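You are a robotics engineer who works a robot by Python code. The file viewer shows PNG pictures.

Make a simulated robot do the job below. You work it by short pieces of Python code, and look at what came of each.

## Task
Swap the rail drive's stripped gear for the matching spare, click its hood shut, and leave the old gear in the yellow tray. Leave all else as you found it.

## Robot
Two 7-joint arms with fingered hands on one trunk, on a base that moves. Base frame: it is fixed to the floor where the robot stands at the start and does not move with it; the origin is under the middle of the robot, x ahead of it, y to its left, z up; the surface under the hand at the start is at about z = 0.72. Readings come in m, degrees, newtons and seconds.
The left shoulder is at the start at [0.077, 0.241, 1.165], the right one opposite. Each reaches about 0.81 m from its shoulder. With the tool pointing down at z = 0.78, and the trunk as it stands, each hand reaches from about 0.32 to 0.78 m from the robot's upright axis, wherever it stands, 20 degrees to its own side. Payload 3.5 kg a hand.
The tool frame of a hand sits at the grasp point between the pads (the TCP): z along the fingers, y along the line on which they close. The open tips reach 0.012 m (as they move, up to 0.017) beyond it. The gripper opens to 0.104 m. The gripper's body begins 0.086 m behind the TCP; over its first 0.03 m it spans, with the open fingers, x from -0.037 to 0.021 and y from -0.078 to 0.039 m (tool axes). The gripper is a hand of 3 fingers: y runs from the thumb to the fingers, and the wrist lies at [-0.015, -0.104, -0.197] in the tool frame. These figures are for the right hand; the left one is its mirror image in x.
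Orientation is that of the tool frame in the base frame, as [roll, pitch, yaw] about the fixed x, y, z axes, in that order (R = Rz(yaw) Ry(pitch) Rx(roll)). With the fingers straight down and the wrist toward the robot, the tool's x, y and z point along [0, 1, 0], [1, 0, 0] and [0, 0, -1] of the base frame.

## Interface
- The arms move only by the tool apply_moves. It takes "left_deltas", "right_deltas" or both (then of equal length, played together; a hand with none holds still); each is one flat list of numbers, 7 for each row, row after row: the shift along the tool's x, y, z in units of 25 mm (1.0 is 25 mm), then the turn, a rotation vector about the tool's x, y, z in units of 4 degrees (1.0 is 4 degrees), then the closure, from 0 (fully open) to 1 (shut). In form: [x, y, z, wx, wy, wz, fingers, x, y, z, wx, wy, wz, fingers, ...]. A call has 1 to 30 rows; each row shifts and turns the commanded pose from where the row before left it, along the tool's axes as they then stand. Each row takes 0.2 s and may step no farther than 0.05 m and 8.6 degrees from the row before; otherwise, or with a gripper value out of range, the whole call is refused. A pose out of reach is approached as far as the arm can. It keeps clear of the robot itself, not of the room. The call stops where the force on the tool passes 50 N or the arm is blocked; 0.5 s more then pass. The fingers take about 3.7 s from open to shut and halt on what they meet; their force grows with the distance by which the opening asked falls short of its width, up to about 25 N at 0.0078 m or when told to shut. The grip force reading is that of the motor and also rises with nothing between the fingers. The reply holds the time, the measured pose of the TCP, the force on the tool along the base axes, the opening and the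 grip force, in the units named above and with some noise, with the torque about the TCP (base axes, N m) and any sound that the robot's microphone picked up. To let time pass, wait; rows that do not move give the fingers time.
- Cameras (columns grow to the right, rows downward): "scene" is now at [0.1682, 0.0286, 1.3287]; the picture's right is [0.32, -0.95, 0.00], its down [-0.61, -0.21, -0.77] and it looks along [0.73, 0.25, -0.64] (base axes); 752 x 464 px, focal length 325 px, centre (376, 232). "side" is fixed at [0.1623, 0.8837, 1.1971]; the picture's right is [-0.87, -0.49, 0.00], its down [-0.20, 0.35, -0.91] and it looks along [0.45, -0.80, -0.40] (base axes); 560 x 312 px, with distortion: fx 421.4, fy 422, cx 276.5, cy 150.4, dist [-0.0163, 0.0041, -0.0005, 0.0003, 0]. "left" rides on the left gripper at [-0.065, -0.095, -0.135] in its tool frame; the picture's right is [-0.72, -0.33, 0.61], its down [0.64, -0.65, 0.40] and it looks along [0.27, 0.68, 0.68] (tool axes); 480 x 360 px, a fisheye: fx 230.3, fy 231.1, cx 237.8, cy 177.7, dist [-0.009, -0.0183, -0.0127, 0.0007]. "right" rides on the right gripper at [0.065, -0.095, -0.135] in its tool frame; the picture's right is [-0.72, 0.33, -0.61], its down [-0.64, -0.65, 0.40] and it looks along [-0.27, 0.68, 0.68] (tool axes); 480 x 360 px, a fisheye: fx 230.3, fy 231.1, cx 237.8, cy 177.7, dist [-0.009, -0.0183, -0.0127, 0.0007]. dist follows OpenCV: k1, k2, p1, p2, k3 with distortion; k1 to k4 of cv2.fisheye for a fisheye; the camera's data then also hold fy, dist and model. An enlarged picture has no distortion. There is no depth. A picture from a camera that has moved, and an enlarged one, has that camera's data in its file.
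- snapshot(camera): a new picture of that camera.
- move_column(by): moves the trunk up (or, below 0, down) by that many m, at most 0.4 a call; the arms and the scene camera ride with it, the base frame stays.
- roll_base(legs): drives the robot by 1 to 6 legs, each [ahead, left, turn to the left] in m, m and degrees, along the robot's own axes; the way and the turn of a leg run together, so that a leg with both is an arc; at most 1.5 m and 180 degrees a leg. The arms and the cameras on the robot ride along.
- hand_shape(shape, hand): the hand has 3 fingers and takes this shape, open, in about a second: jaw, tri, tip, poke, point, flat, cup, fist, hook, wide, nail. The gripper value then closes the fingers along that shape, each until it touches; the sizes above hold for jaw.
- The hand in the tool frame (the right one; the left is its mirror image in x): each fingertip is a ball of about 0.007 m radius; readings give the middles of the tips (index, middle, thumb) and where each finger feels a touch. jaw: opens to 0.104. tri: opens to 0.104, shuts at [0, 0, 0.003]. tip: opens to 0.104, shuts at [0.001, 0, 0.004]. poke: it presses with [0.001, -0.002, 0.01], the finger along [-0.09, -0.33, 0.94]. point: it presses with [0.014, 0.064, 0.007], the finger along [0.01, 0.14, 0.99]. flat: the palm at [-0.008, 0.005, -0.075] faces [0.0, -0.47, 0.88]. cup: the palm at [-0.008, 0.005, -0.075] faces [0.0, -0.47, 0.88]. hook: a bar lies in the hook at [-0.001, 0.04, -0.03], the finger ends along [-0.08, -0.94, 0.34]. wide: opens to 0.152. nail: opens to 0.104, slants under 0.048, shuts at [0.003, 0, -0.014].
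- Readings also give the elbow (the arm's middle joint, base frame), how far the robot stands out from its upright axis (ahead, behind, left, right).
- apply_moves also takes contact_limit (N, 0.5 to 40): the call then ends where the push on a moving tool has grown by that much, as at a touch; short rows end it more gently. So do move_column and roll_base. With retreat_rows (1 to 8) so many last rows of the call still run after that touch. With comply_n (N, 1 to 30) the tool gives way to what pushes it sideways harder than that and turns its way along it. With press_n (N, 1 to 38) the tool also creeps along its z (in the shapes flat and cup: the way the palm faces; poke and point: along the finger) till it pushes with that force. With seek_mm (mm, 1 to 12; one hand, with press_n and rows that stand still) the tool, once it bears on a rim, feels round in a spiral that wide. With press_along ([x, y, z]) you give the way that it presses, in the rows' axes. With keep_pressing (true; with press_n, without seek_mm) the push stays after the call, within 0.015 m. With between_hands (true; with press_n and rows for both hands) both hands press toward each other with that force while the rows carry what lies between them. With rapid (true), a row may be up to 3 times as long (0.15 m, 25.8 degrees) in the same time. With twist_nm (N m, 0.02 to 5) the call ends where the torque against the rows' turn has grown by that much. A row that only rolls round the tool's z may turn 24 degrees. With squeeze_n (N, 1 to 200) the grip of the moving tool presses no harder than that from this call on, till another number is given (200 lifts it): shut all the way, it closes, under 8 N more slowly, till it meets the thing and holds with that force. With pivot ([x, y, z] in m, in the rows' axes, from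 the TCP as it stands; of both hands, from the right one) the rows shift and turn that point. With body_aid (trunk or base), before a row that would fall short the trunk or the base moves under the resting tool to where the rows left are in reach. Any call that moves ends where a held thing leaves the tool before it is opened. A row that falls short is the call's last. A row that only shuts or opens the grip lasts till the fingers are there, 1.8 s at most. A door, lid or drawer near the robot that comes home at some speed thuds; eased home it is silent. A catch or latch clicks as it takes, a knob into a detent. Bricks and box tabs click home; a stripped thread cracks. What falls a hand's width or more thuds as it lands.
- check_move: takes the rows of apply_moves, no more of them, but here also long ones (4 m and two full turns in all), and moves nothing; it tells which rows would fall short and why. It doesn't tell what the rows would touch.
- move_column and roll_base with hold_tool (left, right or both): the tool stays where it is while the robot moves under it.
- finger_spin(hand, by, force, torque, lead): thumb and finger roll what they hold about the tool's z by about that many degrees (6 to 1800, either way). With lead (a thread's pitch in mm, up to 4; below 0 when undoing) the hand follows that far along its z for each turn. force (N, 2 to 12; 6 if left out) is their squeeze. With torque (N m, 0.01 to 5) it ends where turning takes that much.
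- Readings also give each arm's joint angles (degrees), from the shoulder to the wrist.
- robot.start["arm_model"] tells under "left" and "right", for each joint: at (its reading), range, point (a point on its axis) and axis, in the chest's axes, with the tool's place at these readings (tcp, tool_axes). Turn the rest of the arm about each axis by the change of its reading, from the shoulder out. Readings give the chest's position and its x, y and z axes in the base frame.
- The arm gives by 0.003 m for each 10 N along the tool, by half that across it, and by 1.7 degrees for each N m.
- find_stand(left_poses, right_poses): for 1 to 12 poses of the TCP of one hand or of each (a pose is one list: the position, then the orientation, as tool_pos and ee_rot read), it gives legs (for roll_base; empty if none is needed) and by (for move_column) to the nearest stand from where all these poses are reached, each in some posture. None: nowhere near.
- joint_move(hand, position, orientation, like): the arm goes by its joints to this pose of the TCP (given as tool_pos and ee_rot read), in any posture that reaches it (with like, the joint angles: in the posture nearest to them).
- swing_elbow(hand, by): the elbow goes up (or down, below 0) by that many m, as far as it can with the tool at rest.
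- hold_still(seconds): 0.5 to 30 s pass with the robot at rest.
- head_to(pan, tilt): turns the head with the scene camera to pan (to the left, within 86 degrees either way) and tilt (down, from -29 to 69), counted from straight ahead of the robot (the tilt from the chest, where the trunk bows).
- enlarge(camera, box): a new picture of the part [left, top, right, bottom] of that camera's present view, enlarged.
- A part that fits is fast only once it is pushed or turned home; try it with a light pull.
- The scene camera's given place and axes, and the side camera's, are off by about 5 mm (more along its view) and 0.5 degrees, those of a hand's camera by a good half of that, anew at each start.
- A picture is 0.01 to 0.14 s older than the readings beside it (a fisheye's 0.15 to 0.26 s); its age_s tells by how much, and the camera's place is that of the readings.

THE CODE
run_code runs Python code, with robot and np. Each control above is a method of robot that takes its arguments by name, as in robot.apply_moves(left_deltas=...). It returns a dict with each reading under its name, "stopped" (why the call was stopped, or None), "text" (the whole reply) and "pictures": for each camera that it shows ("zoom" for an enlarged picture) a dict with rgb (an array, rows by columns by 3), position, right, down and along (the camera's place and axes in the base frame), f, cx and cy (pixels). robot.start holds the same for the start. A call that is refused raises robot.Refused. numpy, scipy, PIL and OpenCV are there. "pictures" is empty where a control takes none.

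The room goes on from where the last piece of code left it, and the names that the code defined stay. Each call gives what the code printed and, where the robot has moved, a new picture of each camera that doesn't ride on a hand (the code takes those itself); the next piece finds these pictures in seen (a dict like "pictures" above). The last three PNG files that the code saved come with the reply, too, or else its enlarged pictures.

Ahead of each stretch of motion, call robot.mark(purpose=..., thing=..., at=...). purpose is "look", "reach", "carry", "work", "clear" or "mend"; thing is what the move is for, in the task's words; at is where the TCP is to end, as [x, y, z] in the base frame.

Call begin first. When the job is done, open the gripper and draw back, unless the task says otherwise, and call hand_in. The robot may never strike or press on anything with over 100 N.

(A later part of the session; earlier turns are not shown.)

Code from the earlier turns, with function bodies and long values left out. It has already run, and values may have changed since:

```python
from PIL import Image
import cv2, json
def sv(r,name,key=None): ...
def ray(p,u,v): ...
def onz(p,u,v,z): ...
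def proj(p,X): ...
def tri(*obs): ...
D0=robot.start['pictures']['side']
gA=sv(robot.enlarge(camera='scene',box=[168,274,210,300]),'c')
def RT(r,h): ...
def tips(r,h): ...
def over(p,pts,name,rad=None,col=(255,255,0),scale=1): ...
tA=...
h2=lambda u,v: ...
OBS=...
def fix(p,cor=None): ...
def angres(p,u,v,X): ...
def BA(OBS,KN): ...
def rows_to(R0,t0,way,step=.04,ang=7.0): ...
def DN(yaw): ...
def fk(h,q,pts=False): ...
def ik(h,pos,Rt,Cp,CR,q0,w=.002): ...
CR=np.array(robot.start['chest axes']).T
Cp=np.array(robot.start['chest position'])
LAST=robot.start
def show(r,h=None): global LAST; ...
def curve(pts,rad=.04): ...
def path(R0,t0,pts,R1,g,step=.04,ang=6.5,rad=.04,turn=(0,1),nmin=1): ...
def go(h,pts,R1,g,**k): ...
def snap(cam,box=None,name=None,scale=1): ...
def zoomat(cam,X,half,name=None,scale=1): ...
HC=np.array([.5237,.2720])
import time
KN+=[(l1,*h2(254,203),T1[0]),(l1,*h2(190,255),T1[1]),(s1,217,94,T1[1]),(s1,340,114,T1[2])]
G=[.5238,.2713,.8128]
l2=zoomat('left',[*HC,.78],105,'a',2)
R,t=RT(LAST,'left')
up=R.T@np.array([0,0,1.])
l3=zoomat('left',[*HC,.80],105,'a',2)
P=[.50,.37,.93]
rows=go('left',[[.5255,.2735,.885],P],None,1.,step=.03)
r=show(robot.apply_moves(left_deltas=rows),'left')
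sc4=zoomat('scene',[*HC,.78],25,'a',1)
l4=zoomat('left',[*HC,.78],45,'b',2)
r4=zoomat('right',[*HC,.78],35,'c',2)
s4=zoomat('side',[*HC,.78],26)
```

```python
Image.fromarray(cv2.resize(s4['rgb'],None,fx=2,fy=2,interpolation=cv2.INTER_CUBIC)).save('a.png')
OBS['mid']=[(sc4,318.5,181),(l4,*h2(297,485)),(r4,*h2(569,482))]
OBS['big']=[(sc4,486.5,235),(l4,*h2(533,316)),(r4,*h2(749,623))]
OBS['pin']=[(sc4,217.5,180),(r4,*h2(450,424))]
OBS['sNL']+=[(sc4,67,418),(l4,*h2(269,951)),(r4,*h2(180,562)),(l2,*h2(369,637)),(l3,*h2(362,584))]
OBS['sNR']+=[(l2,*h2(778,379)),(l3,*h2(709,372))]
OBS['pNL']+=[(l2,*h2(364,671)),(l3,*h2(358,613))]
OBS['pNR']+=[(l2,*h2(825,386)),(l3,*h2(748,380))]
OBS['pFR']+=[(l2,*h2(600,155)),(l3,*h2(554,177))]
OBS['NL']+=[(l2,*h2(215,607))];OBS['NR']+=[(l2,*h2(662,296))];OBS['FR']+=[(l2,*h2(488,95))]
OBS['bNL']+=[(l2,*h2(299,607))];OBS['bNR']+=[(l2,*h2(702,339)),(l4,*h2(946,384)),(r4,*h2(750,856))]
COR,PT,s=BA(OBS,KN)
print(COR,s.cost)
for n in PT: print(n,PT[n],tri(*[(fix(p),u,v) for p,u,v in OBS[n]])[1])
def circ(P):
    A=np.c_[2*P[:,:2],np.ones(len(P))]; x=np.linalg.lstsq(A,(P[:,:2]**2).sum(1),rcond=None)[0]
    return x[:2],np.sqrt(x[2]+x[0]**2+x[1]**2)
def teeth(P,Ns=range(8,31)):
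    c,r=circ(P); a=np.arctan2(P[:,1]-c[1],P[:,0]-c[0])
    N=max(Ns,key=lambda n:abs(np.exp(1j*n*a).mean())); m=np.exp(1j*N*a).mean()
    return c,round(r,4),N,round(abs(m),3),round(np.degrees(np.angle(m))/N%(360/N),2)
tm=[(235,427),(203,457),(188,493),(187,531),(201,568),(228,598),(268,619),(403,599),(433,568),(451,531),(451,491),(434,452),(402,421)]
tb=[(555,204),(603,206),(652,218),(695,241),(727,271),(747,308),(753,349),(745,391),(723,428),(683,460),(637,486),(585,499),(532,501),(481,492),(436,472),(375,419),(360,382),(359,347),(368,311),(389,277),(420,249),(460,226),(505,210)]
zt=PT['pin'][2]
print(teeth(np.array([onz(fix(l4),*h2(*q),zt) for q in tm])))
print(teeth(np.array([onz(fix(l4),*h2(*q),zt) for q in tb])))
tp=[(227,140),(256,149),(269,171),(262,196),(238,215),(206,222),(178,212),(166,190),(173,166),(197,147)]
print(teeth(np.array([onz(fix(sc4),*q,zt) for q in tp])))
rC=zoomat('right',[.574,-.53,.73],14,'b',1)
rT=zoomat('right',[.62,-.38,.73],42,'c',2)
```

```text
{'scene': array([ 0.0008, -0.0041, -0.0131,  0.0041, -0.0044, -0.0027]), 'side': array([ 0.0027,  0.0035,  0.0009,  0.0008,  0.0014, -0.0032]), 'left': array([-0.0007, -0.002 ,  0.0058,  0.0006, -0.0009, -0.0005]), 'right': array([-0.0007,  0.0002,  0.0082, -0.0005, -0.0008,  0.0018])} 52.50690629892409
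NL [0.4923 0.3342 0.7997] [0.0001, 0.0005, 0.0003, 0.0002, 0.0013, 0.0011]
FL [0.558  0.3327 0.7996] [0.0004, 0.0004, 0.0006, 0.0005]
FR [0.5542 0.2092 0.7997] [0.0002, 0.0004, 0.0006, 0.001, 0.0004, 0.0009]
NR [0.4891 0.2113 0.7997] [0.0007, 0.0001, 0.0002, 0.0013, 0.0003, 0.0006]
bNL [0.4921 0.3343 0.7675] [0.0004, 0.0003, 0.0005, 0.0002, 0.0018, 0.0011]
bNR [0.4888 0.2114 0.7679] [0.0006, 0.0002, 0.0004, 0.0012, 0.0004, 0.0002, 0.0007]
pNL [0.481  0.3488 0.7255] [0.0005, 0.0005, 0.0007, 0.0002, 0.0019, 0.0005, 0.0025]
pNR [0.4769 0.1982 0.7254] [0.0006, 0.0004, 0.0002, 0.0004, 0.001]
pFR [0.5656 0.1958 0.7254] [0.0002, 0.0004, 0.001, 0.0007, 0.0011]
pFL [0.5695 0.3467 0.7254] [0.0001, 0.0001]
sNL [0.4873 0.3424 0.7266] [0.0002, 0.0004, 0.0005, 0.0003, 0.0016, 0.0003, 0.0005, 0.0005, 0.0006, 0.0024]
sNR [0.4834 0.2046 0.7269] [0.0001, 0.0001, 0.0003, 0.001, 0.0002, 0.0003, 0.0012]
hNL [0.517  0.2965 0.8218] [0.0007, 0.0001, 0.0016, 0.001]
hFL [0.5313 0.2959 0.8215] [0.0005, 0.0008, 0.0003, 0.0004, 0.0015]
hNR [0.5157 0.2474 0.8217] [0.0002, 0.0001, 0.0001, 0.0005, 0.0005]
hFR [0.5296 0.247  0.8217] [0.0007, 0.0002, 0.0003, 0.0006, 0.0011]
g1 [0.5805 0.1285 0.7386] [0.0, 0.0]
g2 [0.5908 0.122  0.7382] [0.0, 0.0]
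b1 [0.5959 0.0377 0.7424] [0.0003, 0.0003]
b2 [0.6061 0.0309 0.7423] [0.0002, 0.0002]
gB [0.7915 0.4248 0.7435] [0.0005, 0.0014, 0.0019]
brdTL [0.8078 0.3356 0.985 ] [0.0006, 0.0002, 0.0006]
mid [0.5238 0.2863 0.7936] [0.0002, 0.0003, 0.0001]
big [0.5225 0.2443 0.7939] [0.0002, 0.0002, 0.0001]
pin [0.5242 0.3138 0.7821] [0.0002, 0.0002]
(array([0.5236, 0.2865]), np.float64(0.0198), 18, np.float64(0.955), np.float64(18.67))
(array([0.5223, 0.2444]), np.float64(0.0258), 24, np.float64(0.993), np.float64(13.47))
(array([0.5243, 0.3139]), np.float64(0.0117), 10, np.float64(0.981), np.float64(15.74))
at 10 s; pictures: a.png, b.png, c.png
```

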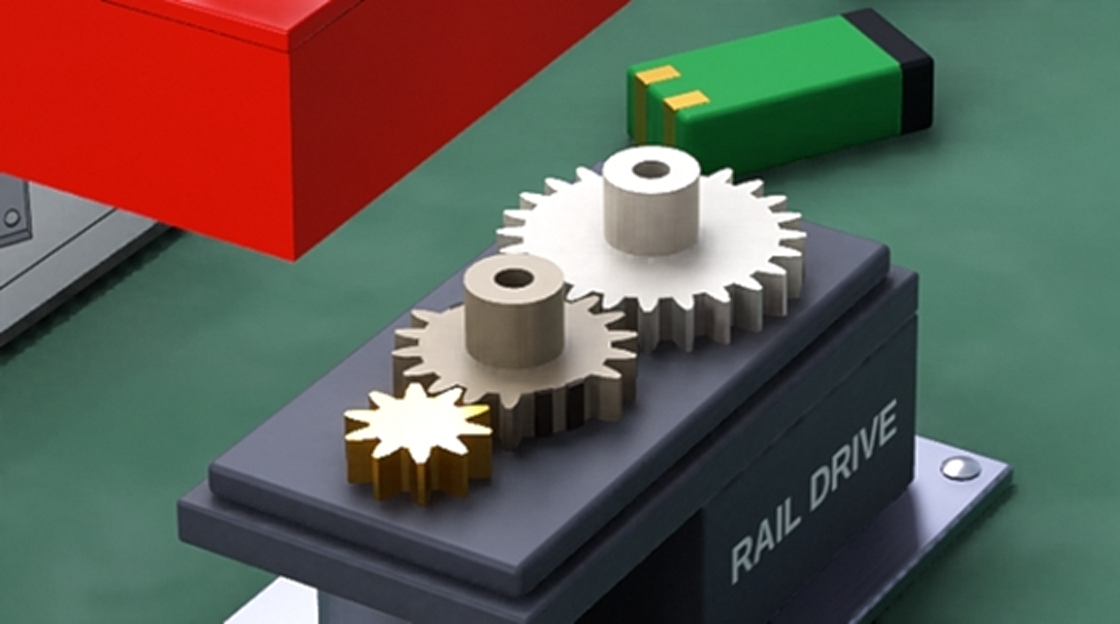

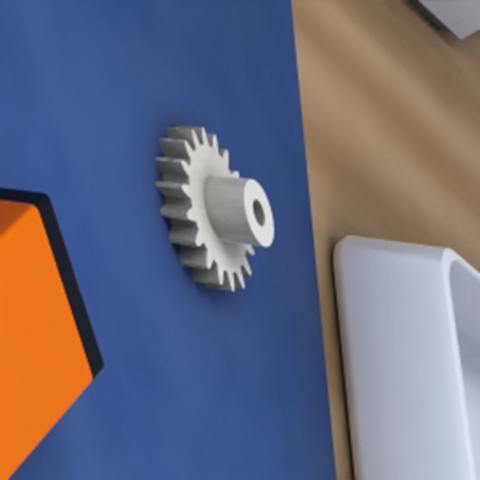

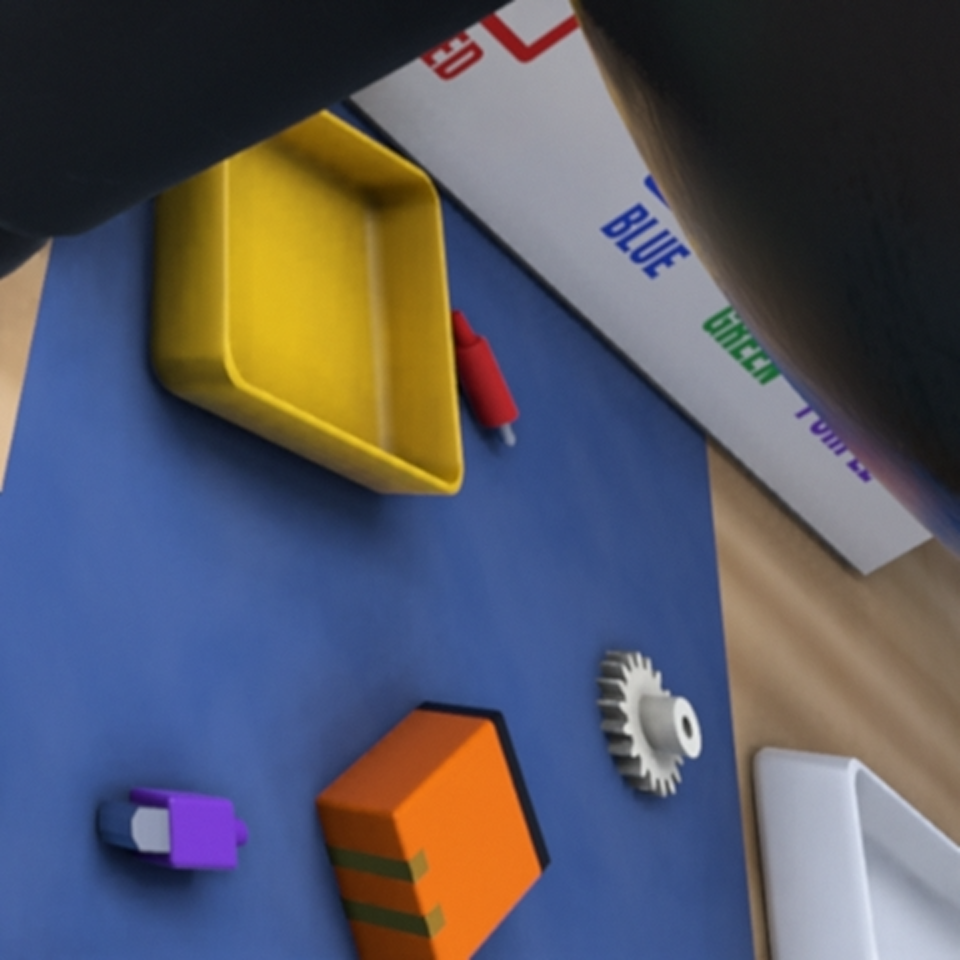

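```python
tc=[(203,127),(192,129),(186,142),(183,162),(183,187),(188,215),(196,243),(208,267),(221,284),(233,291),(244,288),(251,275),(254,255),(228,151),(215,134)]
print(teeth(np.array([onz(fix(rC),*q,.7315) for q in tc])))
print(onz(fix(rC),258,212,.7435))
print('tray rim',[onz(fix(rT),*h2(*q),.752) for q in [(228,378),(463,495),(435,172),(225,160)]])
sT=snap('side',[270,70,430,160]); 
D0f=fix(D0)
gB=snap('scene',[300,222,336,244],'a')
print(teeth(np.array([onz(fix(gA),*q,.7315) for q in tA])))
r=robot.find_stand(left_poses=[[.5237,.272,.814,180,0,88.5]],right_poses=[[.524,.285,.79,180,0,120],[.524,.285,.86,180,0,120],[.62,-.35,.745,180,0,80],[.574,-.53,.74,180,0,60]])
print(r['text'])
for b in ([.075,.1,0],[.06,.12,0],[.075,.12,0],[.075,.14,0],[.06,.12,-.05]):
    print(b)
    for nm,pos,yaw in [('drv',[.524,.285,.79],110),('drv',[.524,.285,.79],125),('tray',[.62,-.35,.745],75),('C',[.575,-.53,.74],45),('C',[.575,-.53,.74],60),('C',[.575,-.53,.74],75)]:
        q,e,m=ik('right',np.array(pos),DN(yaw),Cp+b,CR,np.array(robot.start['right_joint angles']))
        print('   ',nm,yaw,q.round(0),round(e,4),round(m,1))
    for nm,pos,yaw in [('hood',[.524,.272,.814],88.5),('hood',[.524,.272,.86],88.5)]:
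        q,e,m=ik('left',np.array(pos),DN(yaw),Cp+b,CR,np.array(LAST['left_joint angles']))
        print('   L',nm,yaw,q.round(0),round(e,4),round(m,1))
```

```text
(array([ 0.575 , -0.5313]), np.float64(0.0195), 18, np.float64(0.952), np.float64(15.13))
[ 0.5748 -0.5302  0.7435]
tray rim [array([ 0.5677, -0.2749,  0.752 ]), array([ 0.586 , -0.3887,  0.752 ]), array([ 0.6844, -0.3726,  0.752 ]), array([ 0.6278, -0.2638,  0.752 ])]
(array([0.5107, 0.6276]), np.float64(0.0235), 22, np.float64(0.978), np.float64(15.04))
legs: [[0.075, 0.075, 0.0]]
by: -0.1
[0.075, 0.1, 0]
    drv 110 [  80.  -16. -105.   73. -144.   68.  -95.] 0.0 7.5
    drv 125 [  82.  -12. -107.   76. -140.   57. -107.] 0.0 11.3
    tray 75 [  66.   65.  -88.   84. -140.   36. -117.] 0.0 23.9
    C 45 [  72.   69. -101.   64. -128.   31. -106.] 0.0 35.7
    C 60 [  74.   70. -105.   61. -111.   19. -134.] 0.0 38.2
    C 75 [  62.   71.  -88.   59.  -90.   18. -172.] 0.0096 0.0
   L hood 88.5 [ 70.  50. -91. 127.  24. -76.  84.] 0.0 17.4
   L hood 88.5 [ 82.  51. -95. 131.  32. -79.  86.] 0.0 12.8
[0.06, 0.12, 0]
    drv 110 [  83.  -13. -108.   75. -141.   65.  -93.] 0.0 10.5
    drv 125 [  85.   -9. -110.   77. -138.   54. -106.] 0.0 14.2
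    tray 75 [  74.   63.  -98.   77. -133.   31. -120.] 0.0 30.6
    C 45 [  71.   65.  -99.   53. -118.   28. -118.] 0.0 46.2
    C 60 [  71.   65. -101.   49.  -91.   19. -156.] 0.0001 16.4
    C 75 [  64.   68.  -90.   54.  -90.   18. -172.] 0.0205 0.0
   L hood 88.5 [ 72.  45. -92. 123.  25. -77.  85.] 0.0 21.4
   L hood 88.5 [ 84.  46. -96. 127.  33. -79.  87.] 0.0 16.9
[0.075, 0.12, 0]
    drv 110 [  83.  -12. -109.   78. -142.   67.  -90.] 0.0 10.5
    drv 125 [  86.   -9. -111.   81. -140.   56. -103.] 0.0 14.2
    tray 75 [  68.   66.  -91.   81. -137.   33. -120.] 0.0 27.5
    C 45 [  71.   68.  -99.   58. -122.   29. -114.] 0.0 42.1
    C 60 [  74.   68. -108.   54.  -95.   17. -149.] 0.0 23.0
    C 75 [  63.   71.  -89.   57.  -90.   17. -172.] 0.018 0.0
   L hood 88.5 [ 73.  46. -94. 126.  24. -78.  87.] 0.0 18.3
   L hood 88.5 [ 84.  47. -98. 130.  32. -80.  90.] 0.0 13.8
[0.075, 0.14, 0]
    drv 110 [  87.  -10. -113.   83. -140.   66.  -86.] 0.0 13.2
    drv 125 [  89.   -6. -114.   85. -140.   54.  -99.] 0.0 17.0
    tray 75 [  72.   66.  -96.   78. -132.   29. -123.] 0.0 31.9
    C 45 [  70.   66.  -99.   51. -113.   26. -124.] 0.0 48.1
    C 60 [  60.   67.  -82.   46.  -90.   22. -166.] 0.0002 5.6
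    C 75 [  63.   70.  -90.   54.  -90.   16. -172.] 0.0266 0.0
   L hood 88.5 [ 75.  42. -97. 124.  25. -80.  90.] 0.0 19.5
   L hood 88.5 [  86.   43. -100.  129.   33.  -82.   93.] 0.0 15.0
[0.06, 0.12, -0.05]
    drv 110 [  89.  -11. -104.   81. -136.   70.  -94.] 0.0 12.0
    drv 125 [  91.   -7. -106.   83. -133.   58. -107.] 0.0 15.8
    tray 75 [  82.   68. -101.   84. -129.   36. -123.] 0.0 35.3
    C 45 [  78.   71.  -99.   63. -119.   36. -119.] 0.0 44.8
    C 60 [  83.   72. -108.   59.  -97.   24. -149.] 0.0 23.1
    C 75 [  73.   74.  -93.   60.  -90.   24. -172.] 0.0156 0.0
   L hood 88.5 [ 85.  46. -97. 127.  34. -79.  87.] 0.0 16.6
   L hood 88.5 [ 95.  47. -99. 130.  43. -80.  88.] 0.0 13.7
at 10 s; pictures: scene, side, a.png
```

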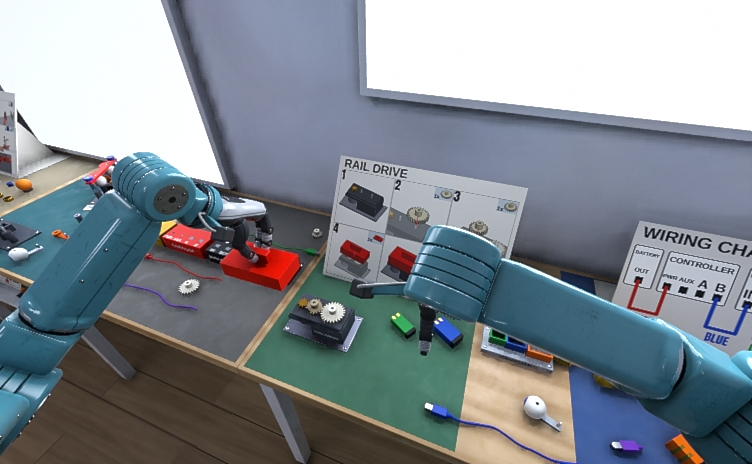

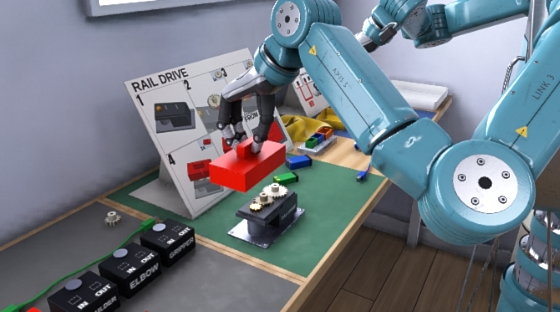

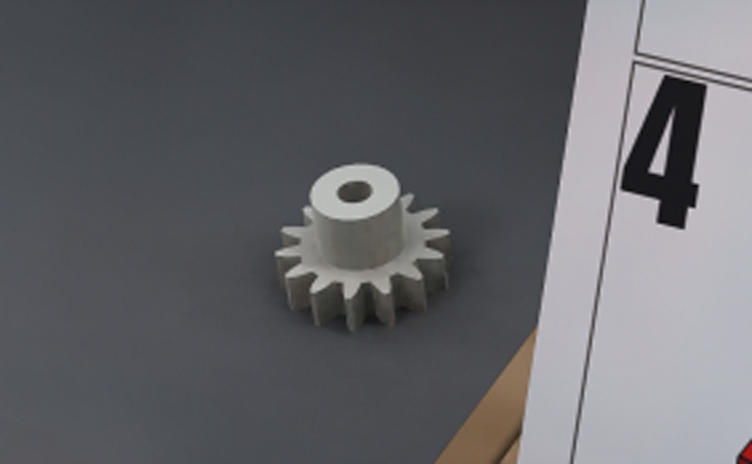

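```python
def ony(p,u,v,y):
    o,d=ray(p,u,v); return o+d*(y-o[1])/d[1]
for q in [(517,255),(515,285),(472,300),(487,175),(505,70)]: print(q,ony(D0f,*q,0),ony(D0f,*q,.15))
a=snap('side',[380,150,560,312],'a',2)
b=snap('right',None,'b',2)
```

```text
(517, 255) [0.07   0.     0.6326] [0.0852 0.15   0.7279]
(515, 285) [0.0578 0.     0.5567] [0.0751 0.15   0.6649]
(472, 300) [0.1315 0.     0.48  ] [0.1363 0.15   0.6012]
(487, 175) [0.1604 0.     0.8   ] [0.1603 0.15   0.8669]
(505, 70) [0.1703 0.     1.0162] [0.1685 0.15   1.0464]
at 10 s; pictures: a.png, b.png
```

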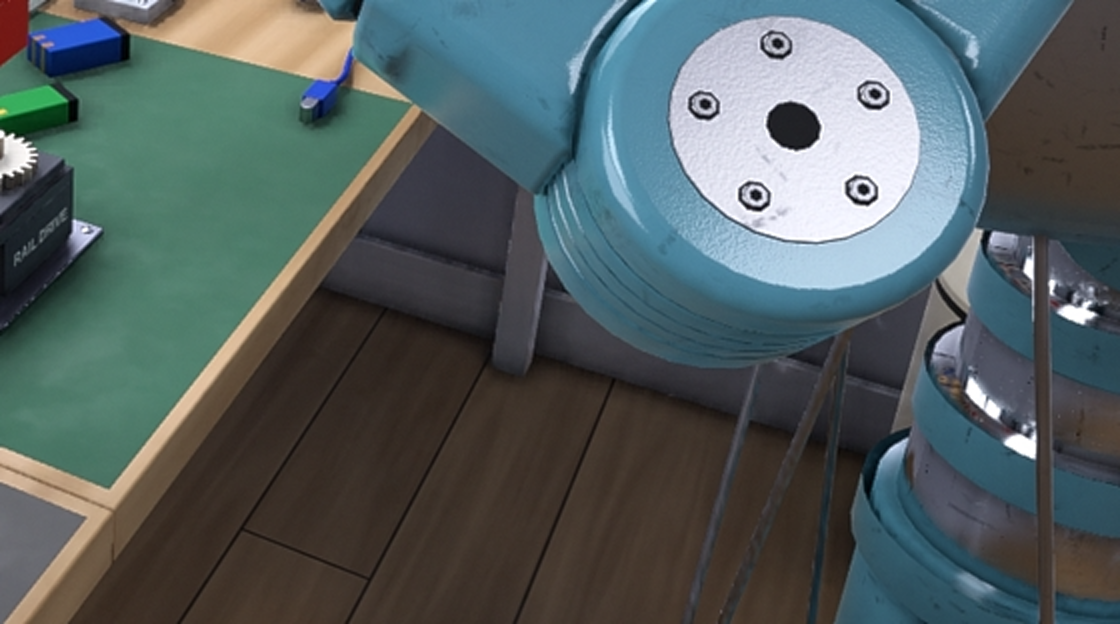

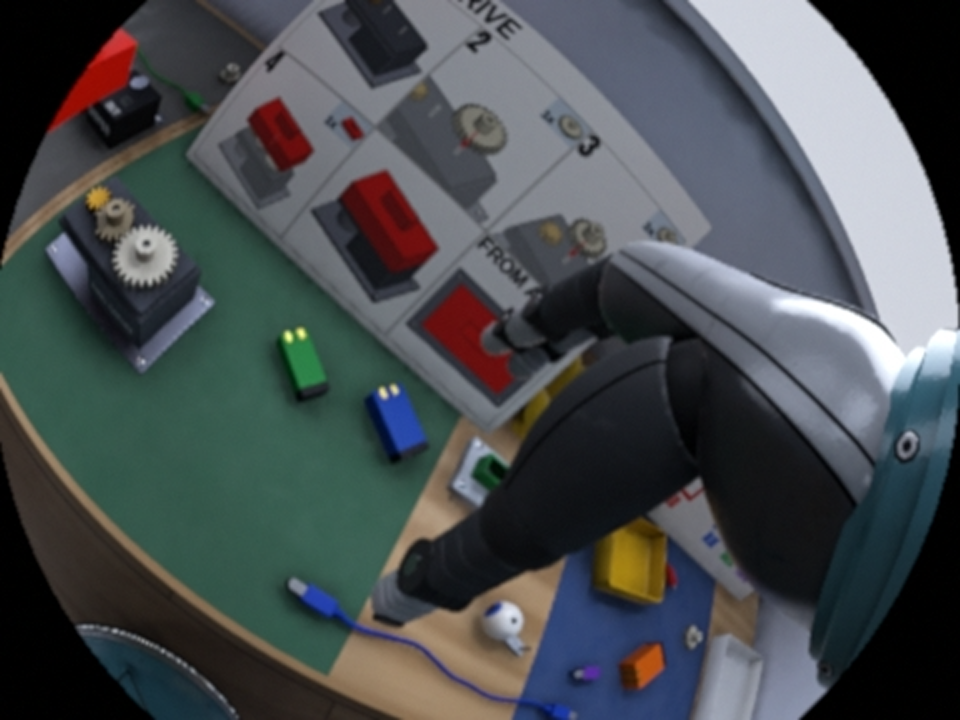

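```python
robot.mark(purpose='reach',thing='stripped gear',at=[.546,.141,.933])
r=show(robot.roll_base(legs=[[.075,.10,0]]))
time.sleep(.4)
sc5=zoomat('scene',[*HC,.77],36,'a',1)
l5=zoomat('left',[*HC,.77],50,'b',2)
r5=zoomat('right',[*HC,.77],50,'c',2)
```

```text
t: 11.4
left_tool_pos: [0.5733, 0.4701, 0.9313]
left_ee_rot: [-180.0, 0.4, 88.3]
left_wrist_force: [-0.9, 0.4, -1.2]
left_torque: [0.03, -0.02, 0.03]
left_width: 0.01
left_grasp_force: 24.9
left_shape: jaw
left_fingertips: [[-0.0043, 0.0119, 0.0026], [0.0126, 0.0118, 0.0047], [0.0005, -0.0132, 0.0028]]
left_touch: [[-0.0031, 0.0078, 0.003], [0.0115, 0.0072, 0.0033], [0.0017, -0.0079, 0.0027]]
left_joint angles: [27.6, 47.7, 0.1, 116.9, 45.8, -89.8, 18.2]
left_elbow: [0.2413, 0.5625, 0.984]
right_tool_pos: [0.545, 0.1429, 0.9321]
right_ee_rot: [-180.0, -0.1, 90.1]
right_wrist_force: [-0.3, -0.3, -0.8]
right_torque: [0.0, 0.02, 0.01]
right_width: 0.1036
right_grasp_force: 0.0
right_shape: jaw
right_fingertips: [[0.0059, 0.0579, 0.0027], [-0.011, 0.0594, 0.0044], [0.0003, -0.0585, 0.0019]]
right_joint angles: [75.6, 5.5, -74.1, 106.0, -148.8, 106.9, -98.3]
right_elbow: [0.4331, -0.1435, 1.0509]
trunk travel left (down, up): [-0.262, 0.492]
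robot x, y, heading: [0.0705, 0.1011, -0.1]
chest position: [0.1319, 0.0997, 1.1675]
at 11 s; pictures: scene, side, a.png, b.png, c.png
```

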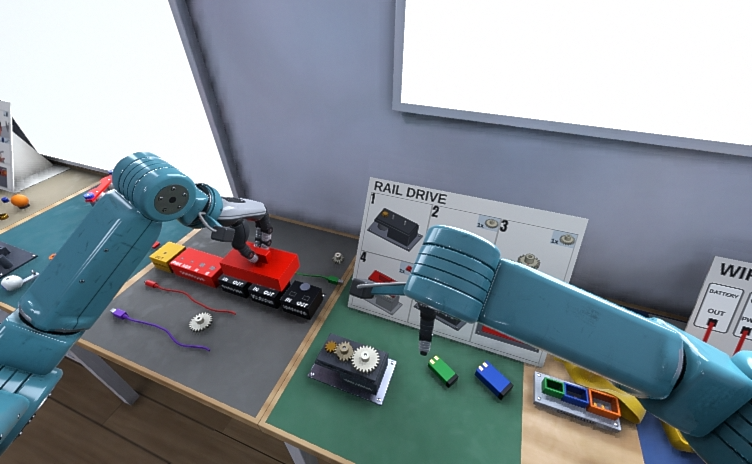

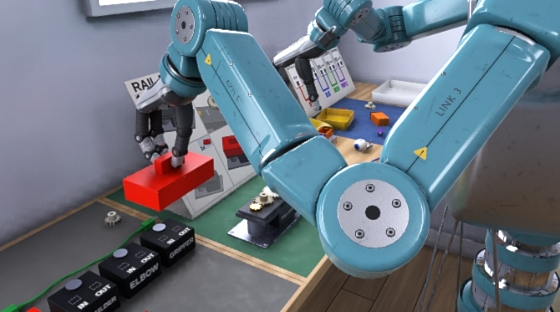

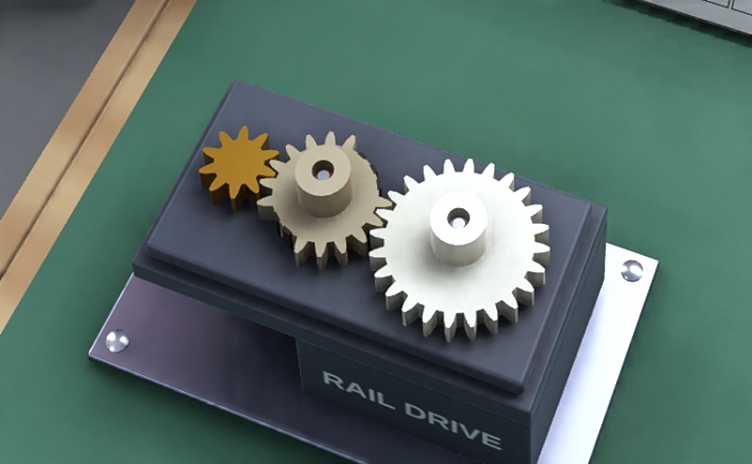

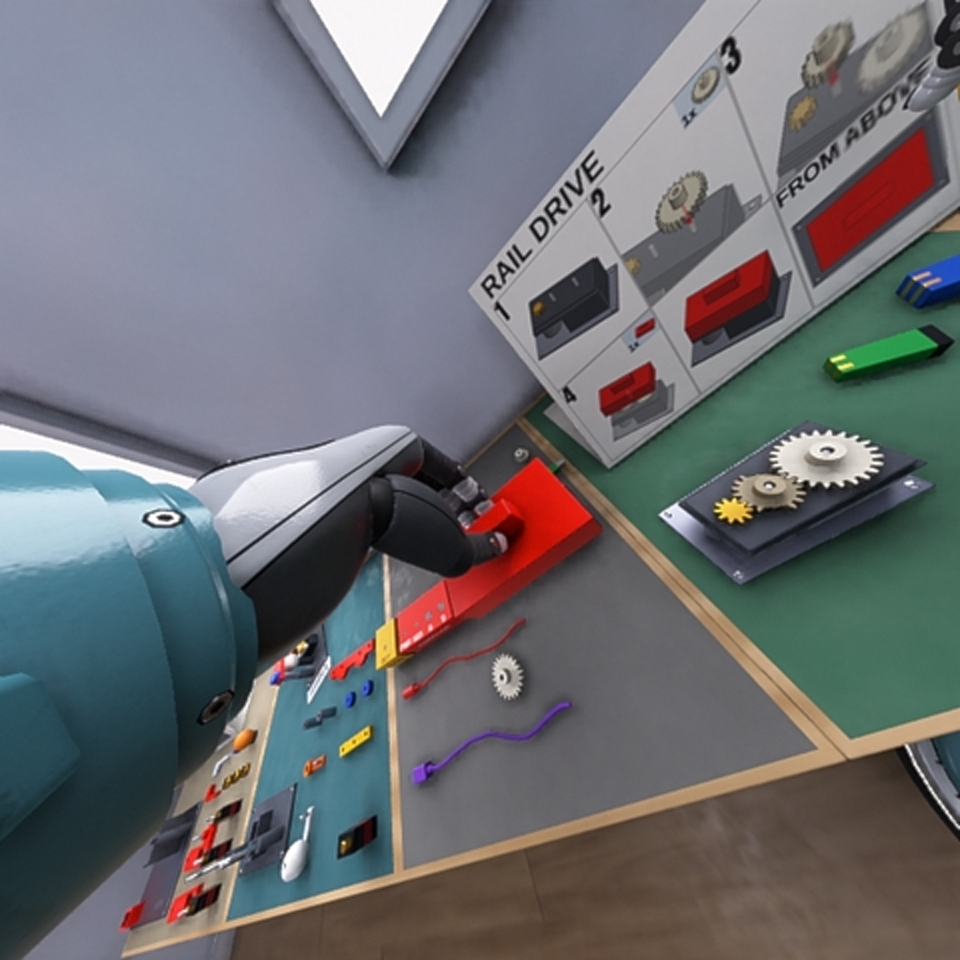

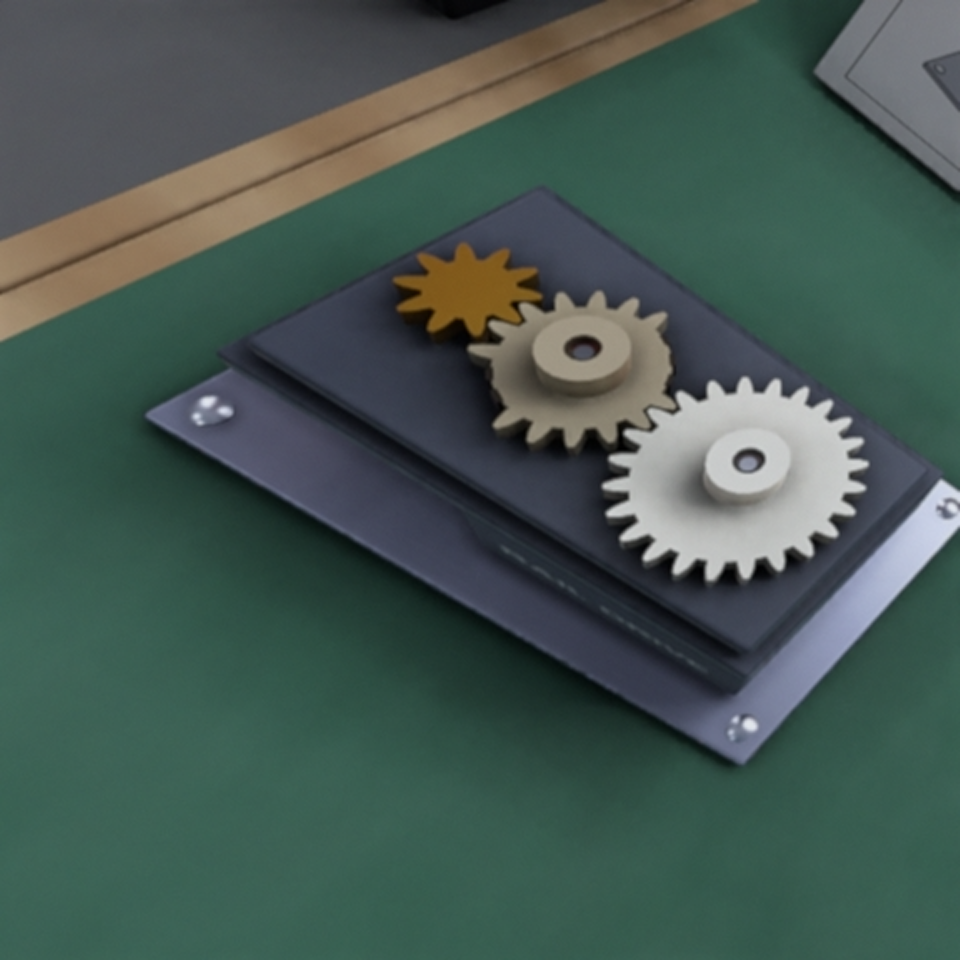

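```python
for p,o in [(sc5,dict(mid=(323,170),big=(458.5,218),pin=(239.5,162),sNL=(117,341),pNL=(89,355),pFR=(658,261))),(r5,{k:h2(*v) for k,v in dict(mid=(582,348),big=(749,461),pin=(468,290),sNL=(212,411),pNL=(145,414),sNR=(742,727),pNR=(743,766)).items()}),(l5,{k:h2(*v) for k,v in dict(mid=(769,485),big=(828,450),sNL=(739,574)).items()})]:
    for n,q in o.items(): print(p['cam'],n,(onz(fix(p),*q,PT[n][2])-PT[n])*1000)
print('hub d',np.linalg.norm(onz(fix(sc5),294,170,.7936)-onz(fix(sc5),352,170,.7936)),'bore',np.linalg.norm(onz(fix(sc5),312,170,.7936)-onz(fix(sc5),334,170,.7936)))
for yaw in (110,120,130):
    rows=go('right',[[.524,.275,.87],[.5238,.2864,.825]],DN(yaw),.65)
    print(robot.check_move(right_deltas=rows+[0,0,1.2,0,0,0,.65])['text'])
```

```text
scene mid [0.0714 0.7016 0.    ]
scene big [0.0945 0.8343 0.    ]
scene pin [0.0908 0.8161 0.    ]
scene sNL [-0.27    0.5909  0.    ]
scene pNL [-0.1585  0.4295  0.    ]
scene pFR [-0.3777  0.7395  0.    ]
right mid [0.9897 2.2045 0.    ]
right big [1.0251 1.9662 0.    ]
right pin [0.9753 2.4856 0.    ]
right sNL [1.1798 1.9433 0.    ]
right pNL [1.1465 2.5575 0.    ]
right sNR [0.8729 2.0015 0.    ]
right pNR [0.3079 1.4602 0.    ]
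left mid [0.4657 1.0686 0.    ]
left big [0.4697 0.7716 0.    ]
left sNL [0.2829 0.1659 0.    ]
hub d 0.016611420706856287 bore 0.0063008837161736865
every row is in reach
right fingertips at the last pose, as now bent (base frame): [[0.577, 0.31, 0.792], [0.583, 0.294, 0.791], [0.469, 0.264, 0.793]]
every row is in reach
right fingertips at the last pose, as now bent (base frame): [[0.571, 0.319, 0.792], [0.581, 0.305, 0.791], [0.473, 0.255, 0.793]]
every row is in reach
right fingertips at the last pose, as now bent (base frame): [[0.565, 0.327, 0.792], [0.576, 0.314, 0.791], [0.479, 0.247, 0.793]]
at 11 s; pictures: scene, side
```

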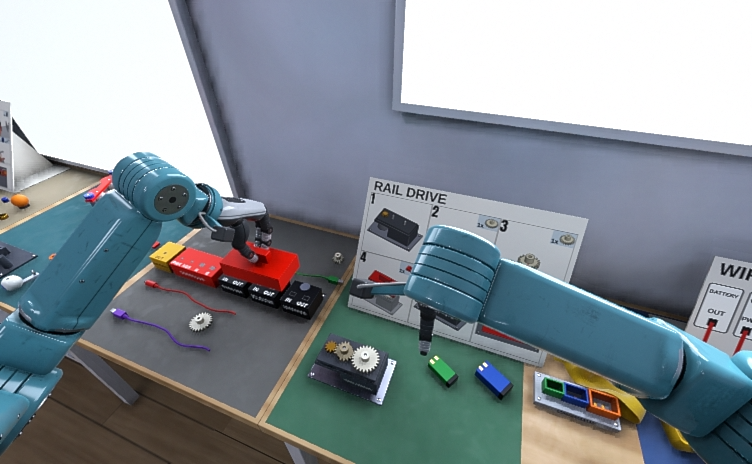

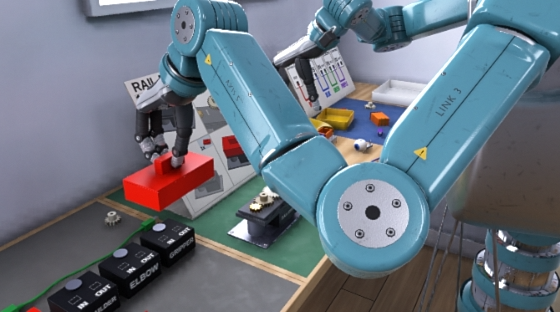

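```python
M=np.array([.5243,.2875])
robot.mark(purpose='reach',thing='stripped gear',at=[*M.tolist(),.793])
r=show(robot.hand_shape(shape='tri',hand='right'),'right')
CMD={'right':RT(LAST,'right'),'left':RT(LAST,'left')}
def mv(h,pts,R1,g,extra=(),kw={},quiet=False,**k):
    """from the tracked commanded pose"""
    R,t=CMD[h]; R1=R if R1 is None else R1
    rows=path(R,t,pts,R1,g,**k)+list(extra)
    r=robot.apply_moves(**{h+'_deltas':rows},**kw)
    show(r,h)
    CMD[h]=RT(r,h) if r['stopped'] else (R1,np.array(pts[-1],float))
    return r
r=mv('right',[[.526,.272,.865],[*M,.822]],DN(120),.66,step=.035)
time.sleep(.4)
r6=zoomat('right',[*M,.795],55,'a',2)
s6=zoomat('side',[*M,.80],26,'b',2)
l6=snap('left',[345,140,425,220],'c',2)
```

```text
t: 12.3
left_tool_pos: [0.5734, 0.4702, 0.9317]
left_width: 0.01
right_tool_pos: [0.5451, 0.1429, 0.9323]
right_ee_rot: [-180.0, -0.1, 90.1]
right_wrist_force: [0.0, -0.7, 0.4]
right_torque: [0.02, 0.03, 0.02]
right_width: 0.1024
right_grasp_force: 0.0
right_shape: tri
right_fingertips: [[0.0089, 0.0581, 0.003], [-0.0093, 0.0586, 0.0037], [0.0003, -0.0585, 0.0019]]
right_joint angles: [75.6, 5.5, -74.1, 106.0, -148.8, 106.9, -98.3]
right_elbow: [0.4331, -0.1435, 1.0509]
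trunk travel left (down, up): [-0.262, 0.492]
robot x, y, heading: [0.0709, 0.1016, -0.1]
chest position: [0.1319, 0.0997, 1.1675]
t: 14.3
left_tool_pos: [0.5733, 0.4704, 0.9318]
left_width: 0.0101
right_tool_pos: [0.5251, 0.2871, 0.8215]
right_ee_rot: [-179.9, 0.2, 120.1]
right_wrist_force: [0.5, 0.3, -0.3]
right_torque: [0.01, -0.02, 0.0]
right_width: 0.0338
right_grasp_force: 0.0
right_shape: tri
right_fingertips: [[0.0092, 0.0254, 0.0044], [-0.0087, 0.0251, 0.0043], [-0.0002, -0.0265, 0.0028]]
right_joint angles: [76.2, -10.8, -94.1, 78.2, -146.3, 69.6, -111.9]
right_elbow: [0.418, -0.0563, 1.0482]
right joints allow a turn about the tool's z of: [30.0, -40.0]
trunk travel left (down, up): [-0.262, 0.492]
robot x, y, heading: [0.0709, 0.1016, -0.1]
chest position: [0.1318, 0.0998, 1.1676]
at 14 s; pictures: scene, side, a.png, b.png, c.png
```

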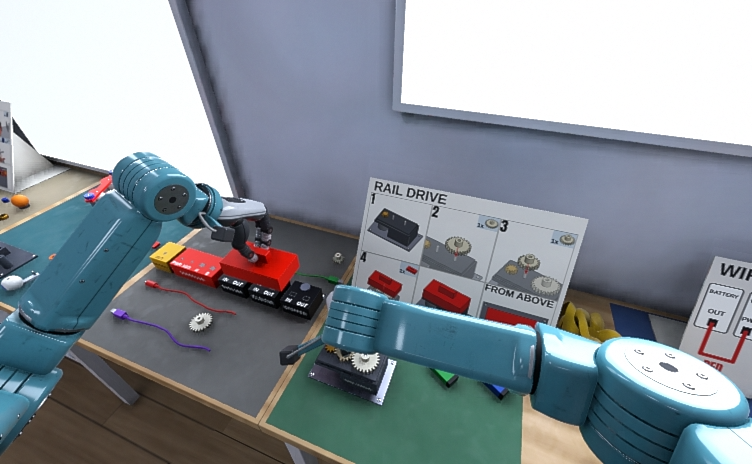

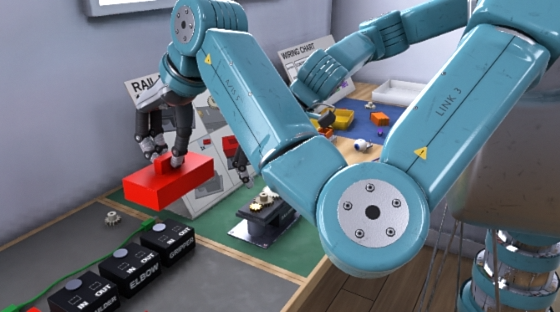

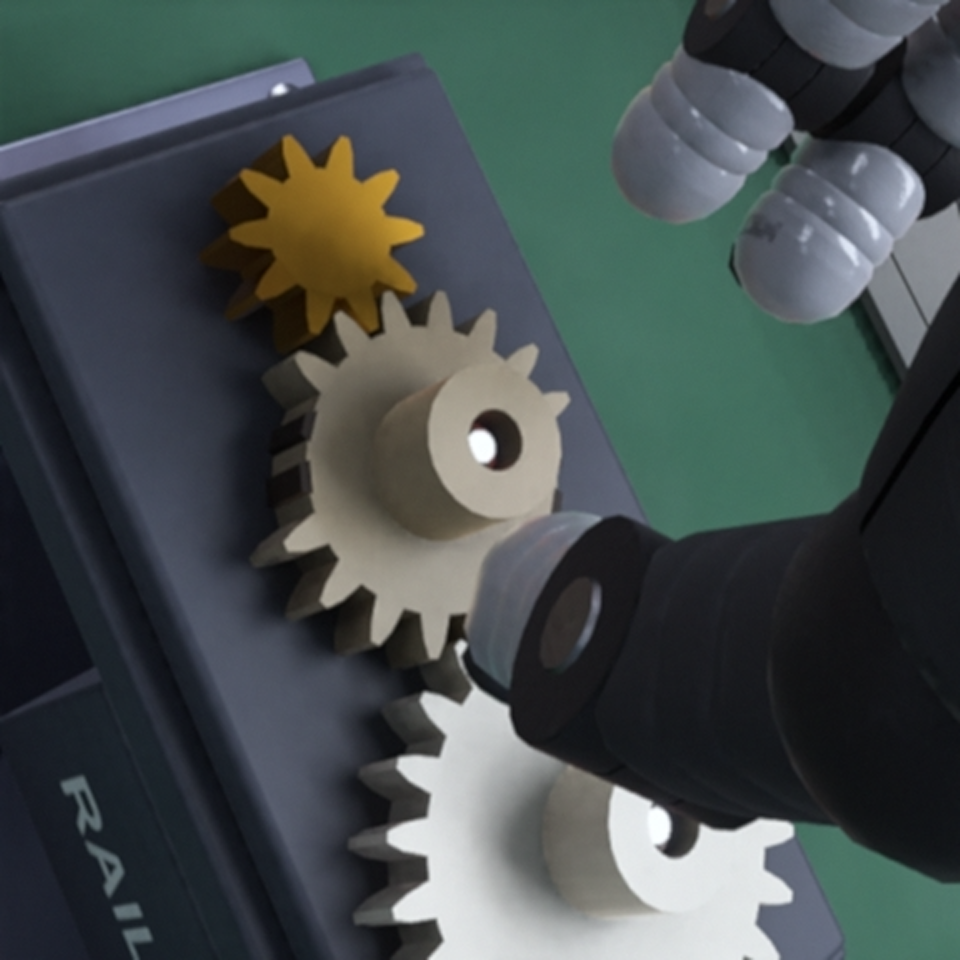

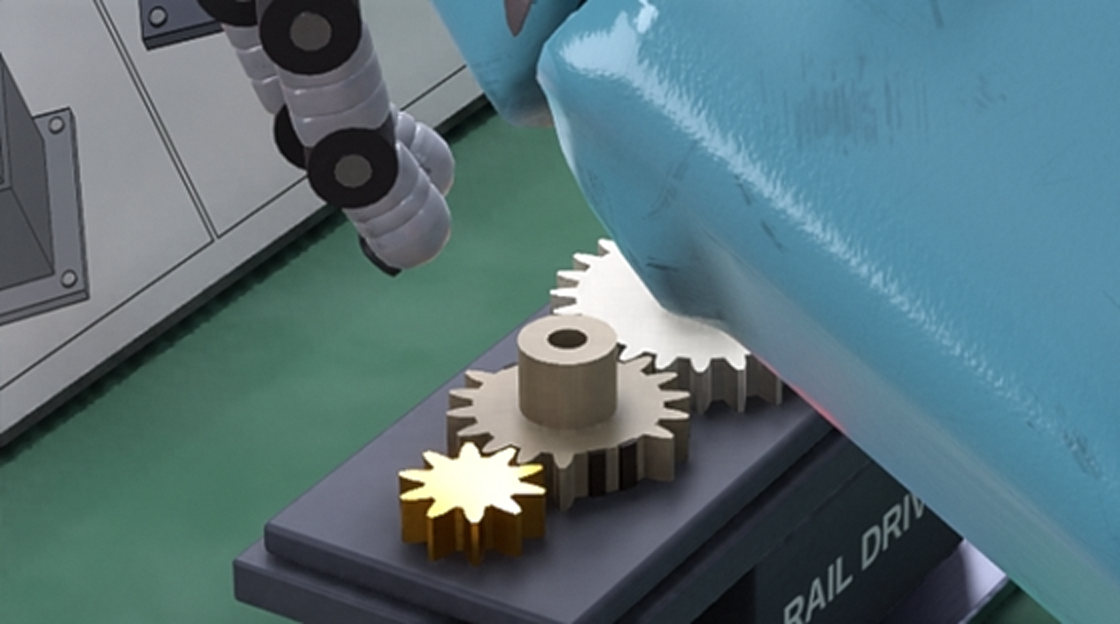

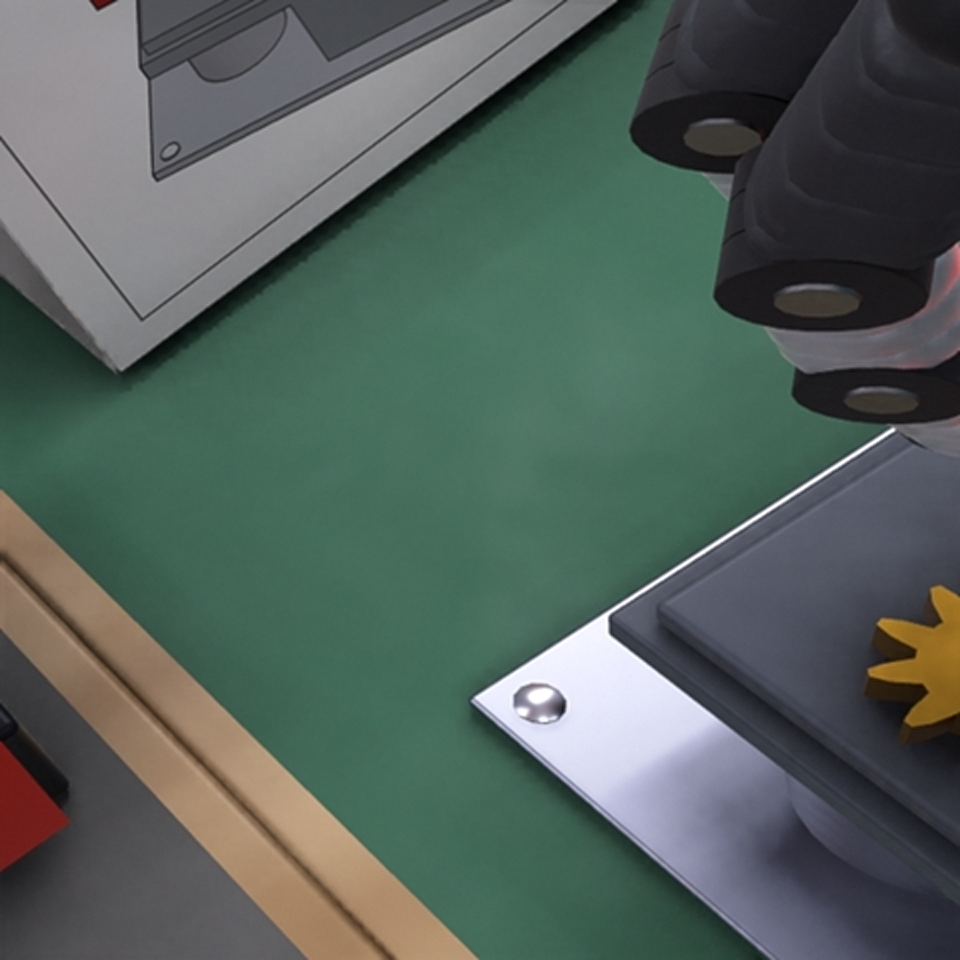

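```python
T6=tips(LAST,'right')
print(proj(fix(r6),T6)*2+.5, proj(fix(s6),T6)*2+.5)
ti=tri((fix(r6),*h2(679,158)),(fix(s6),*h2(409,228)))
tmid=tri((fix(r6),*h2(803,260)),(fix(s6),*h2(414,168)))
hb=tri((fix(r6),*h2(495,440)),(fix(s6),*h2(567,338)))
print(T6,ti,tmid,hb)
print('hub rel', hb[0]-(ti[0]+tmid[0])/2+(T6[0]+T6[1])/2)
print(onz(fix(r6),*h2(495,440),.7936),onz(fix(r6),*h2(327,231),.7821),onz(fix(r6),*h2(673,827),.7936))
R6=LAST
```

```text
[[668.055  127.8016]
 [789.7605 233.7445]
 [547.8831 618.1982]] [[391.5809 239.1646]
 [399.0137 184.1426]
 [723.8698 200.1822]]
[[0.5425 0.3078 0.817 ]
 [0.5512 0.2921 0.8172]
 [0.5023 0.2736 0.8187]] (array([0.5413, 0.3044, 0.8176]), [0.0, 0.0]) (array([0.55  , 0.2891, 0.8187]), [0.0003, 0.0003]) (array([0.5225, 0.2875, 0.7945]), [0.0005, 0.0005])
hub rel [0.5236 0.2907 0.7935]
[0.5225 0.2874 0.7936] [0.5226 0.3155 0.7821] [0.5213 0.2451 0.7936]
at 14 s; pictures: none, as the robot has not moved
```

```python
G=[.5224,.2897,.7942]
robot.mark(purpose='reach',thing='stripped gear',at=G)
r=mv('right',[G],None,.75,step=.012,kw=dict(contact_limit=6))
time.sleep(.4)
r7=zoomat('right',[*M,.785],60,'a',2)
s7=zoomat('side',[*M,.80],26,'b',2)
l7=snap('left',[385,130,455,200],'c',2)
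R7=LAST
```

```text
t: 15.8
left_tool_pos: [0.5734, 0.4702, 0.9317]
left_width: 0.0101
right_tool_pos: [0.5226, 0.2889, 0.7931]
right_ee_rot: [-180.0, 0.1, 120.1]
right_wrist_force: [0.2, 0.7, 0.1]
right_torque: [0.0, 0.0, 0.01]
right_width: 0.025
right_grasp_force: 0.3
right_shape: tri
right_fingertips: [[0.0093, 0.0196, 0.0058], [-0.0091, 0.022, 0.0052], [-0.0007, -0.0217, 0.0028]]
right_joint angles: [73.7, -11.8, -96.5, 74.9, -148.5, 66.5, -110.9]
right_elbow: [0.4133, -0.0487, 1.0404]
right joints allow a turn about the tool's z of: [30.0, -40.0]
trunk travel left (down, up): [-0.262, 0.492]
robot x, y, heading: [0.0709, 0.1016, -0.1]
chest position: [0.1319, 0.0997, 1.1676]
at 16 s; pictures: scene, side, a.png, b.png, c.png
```

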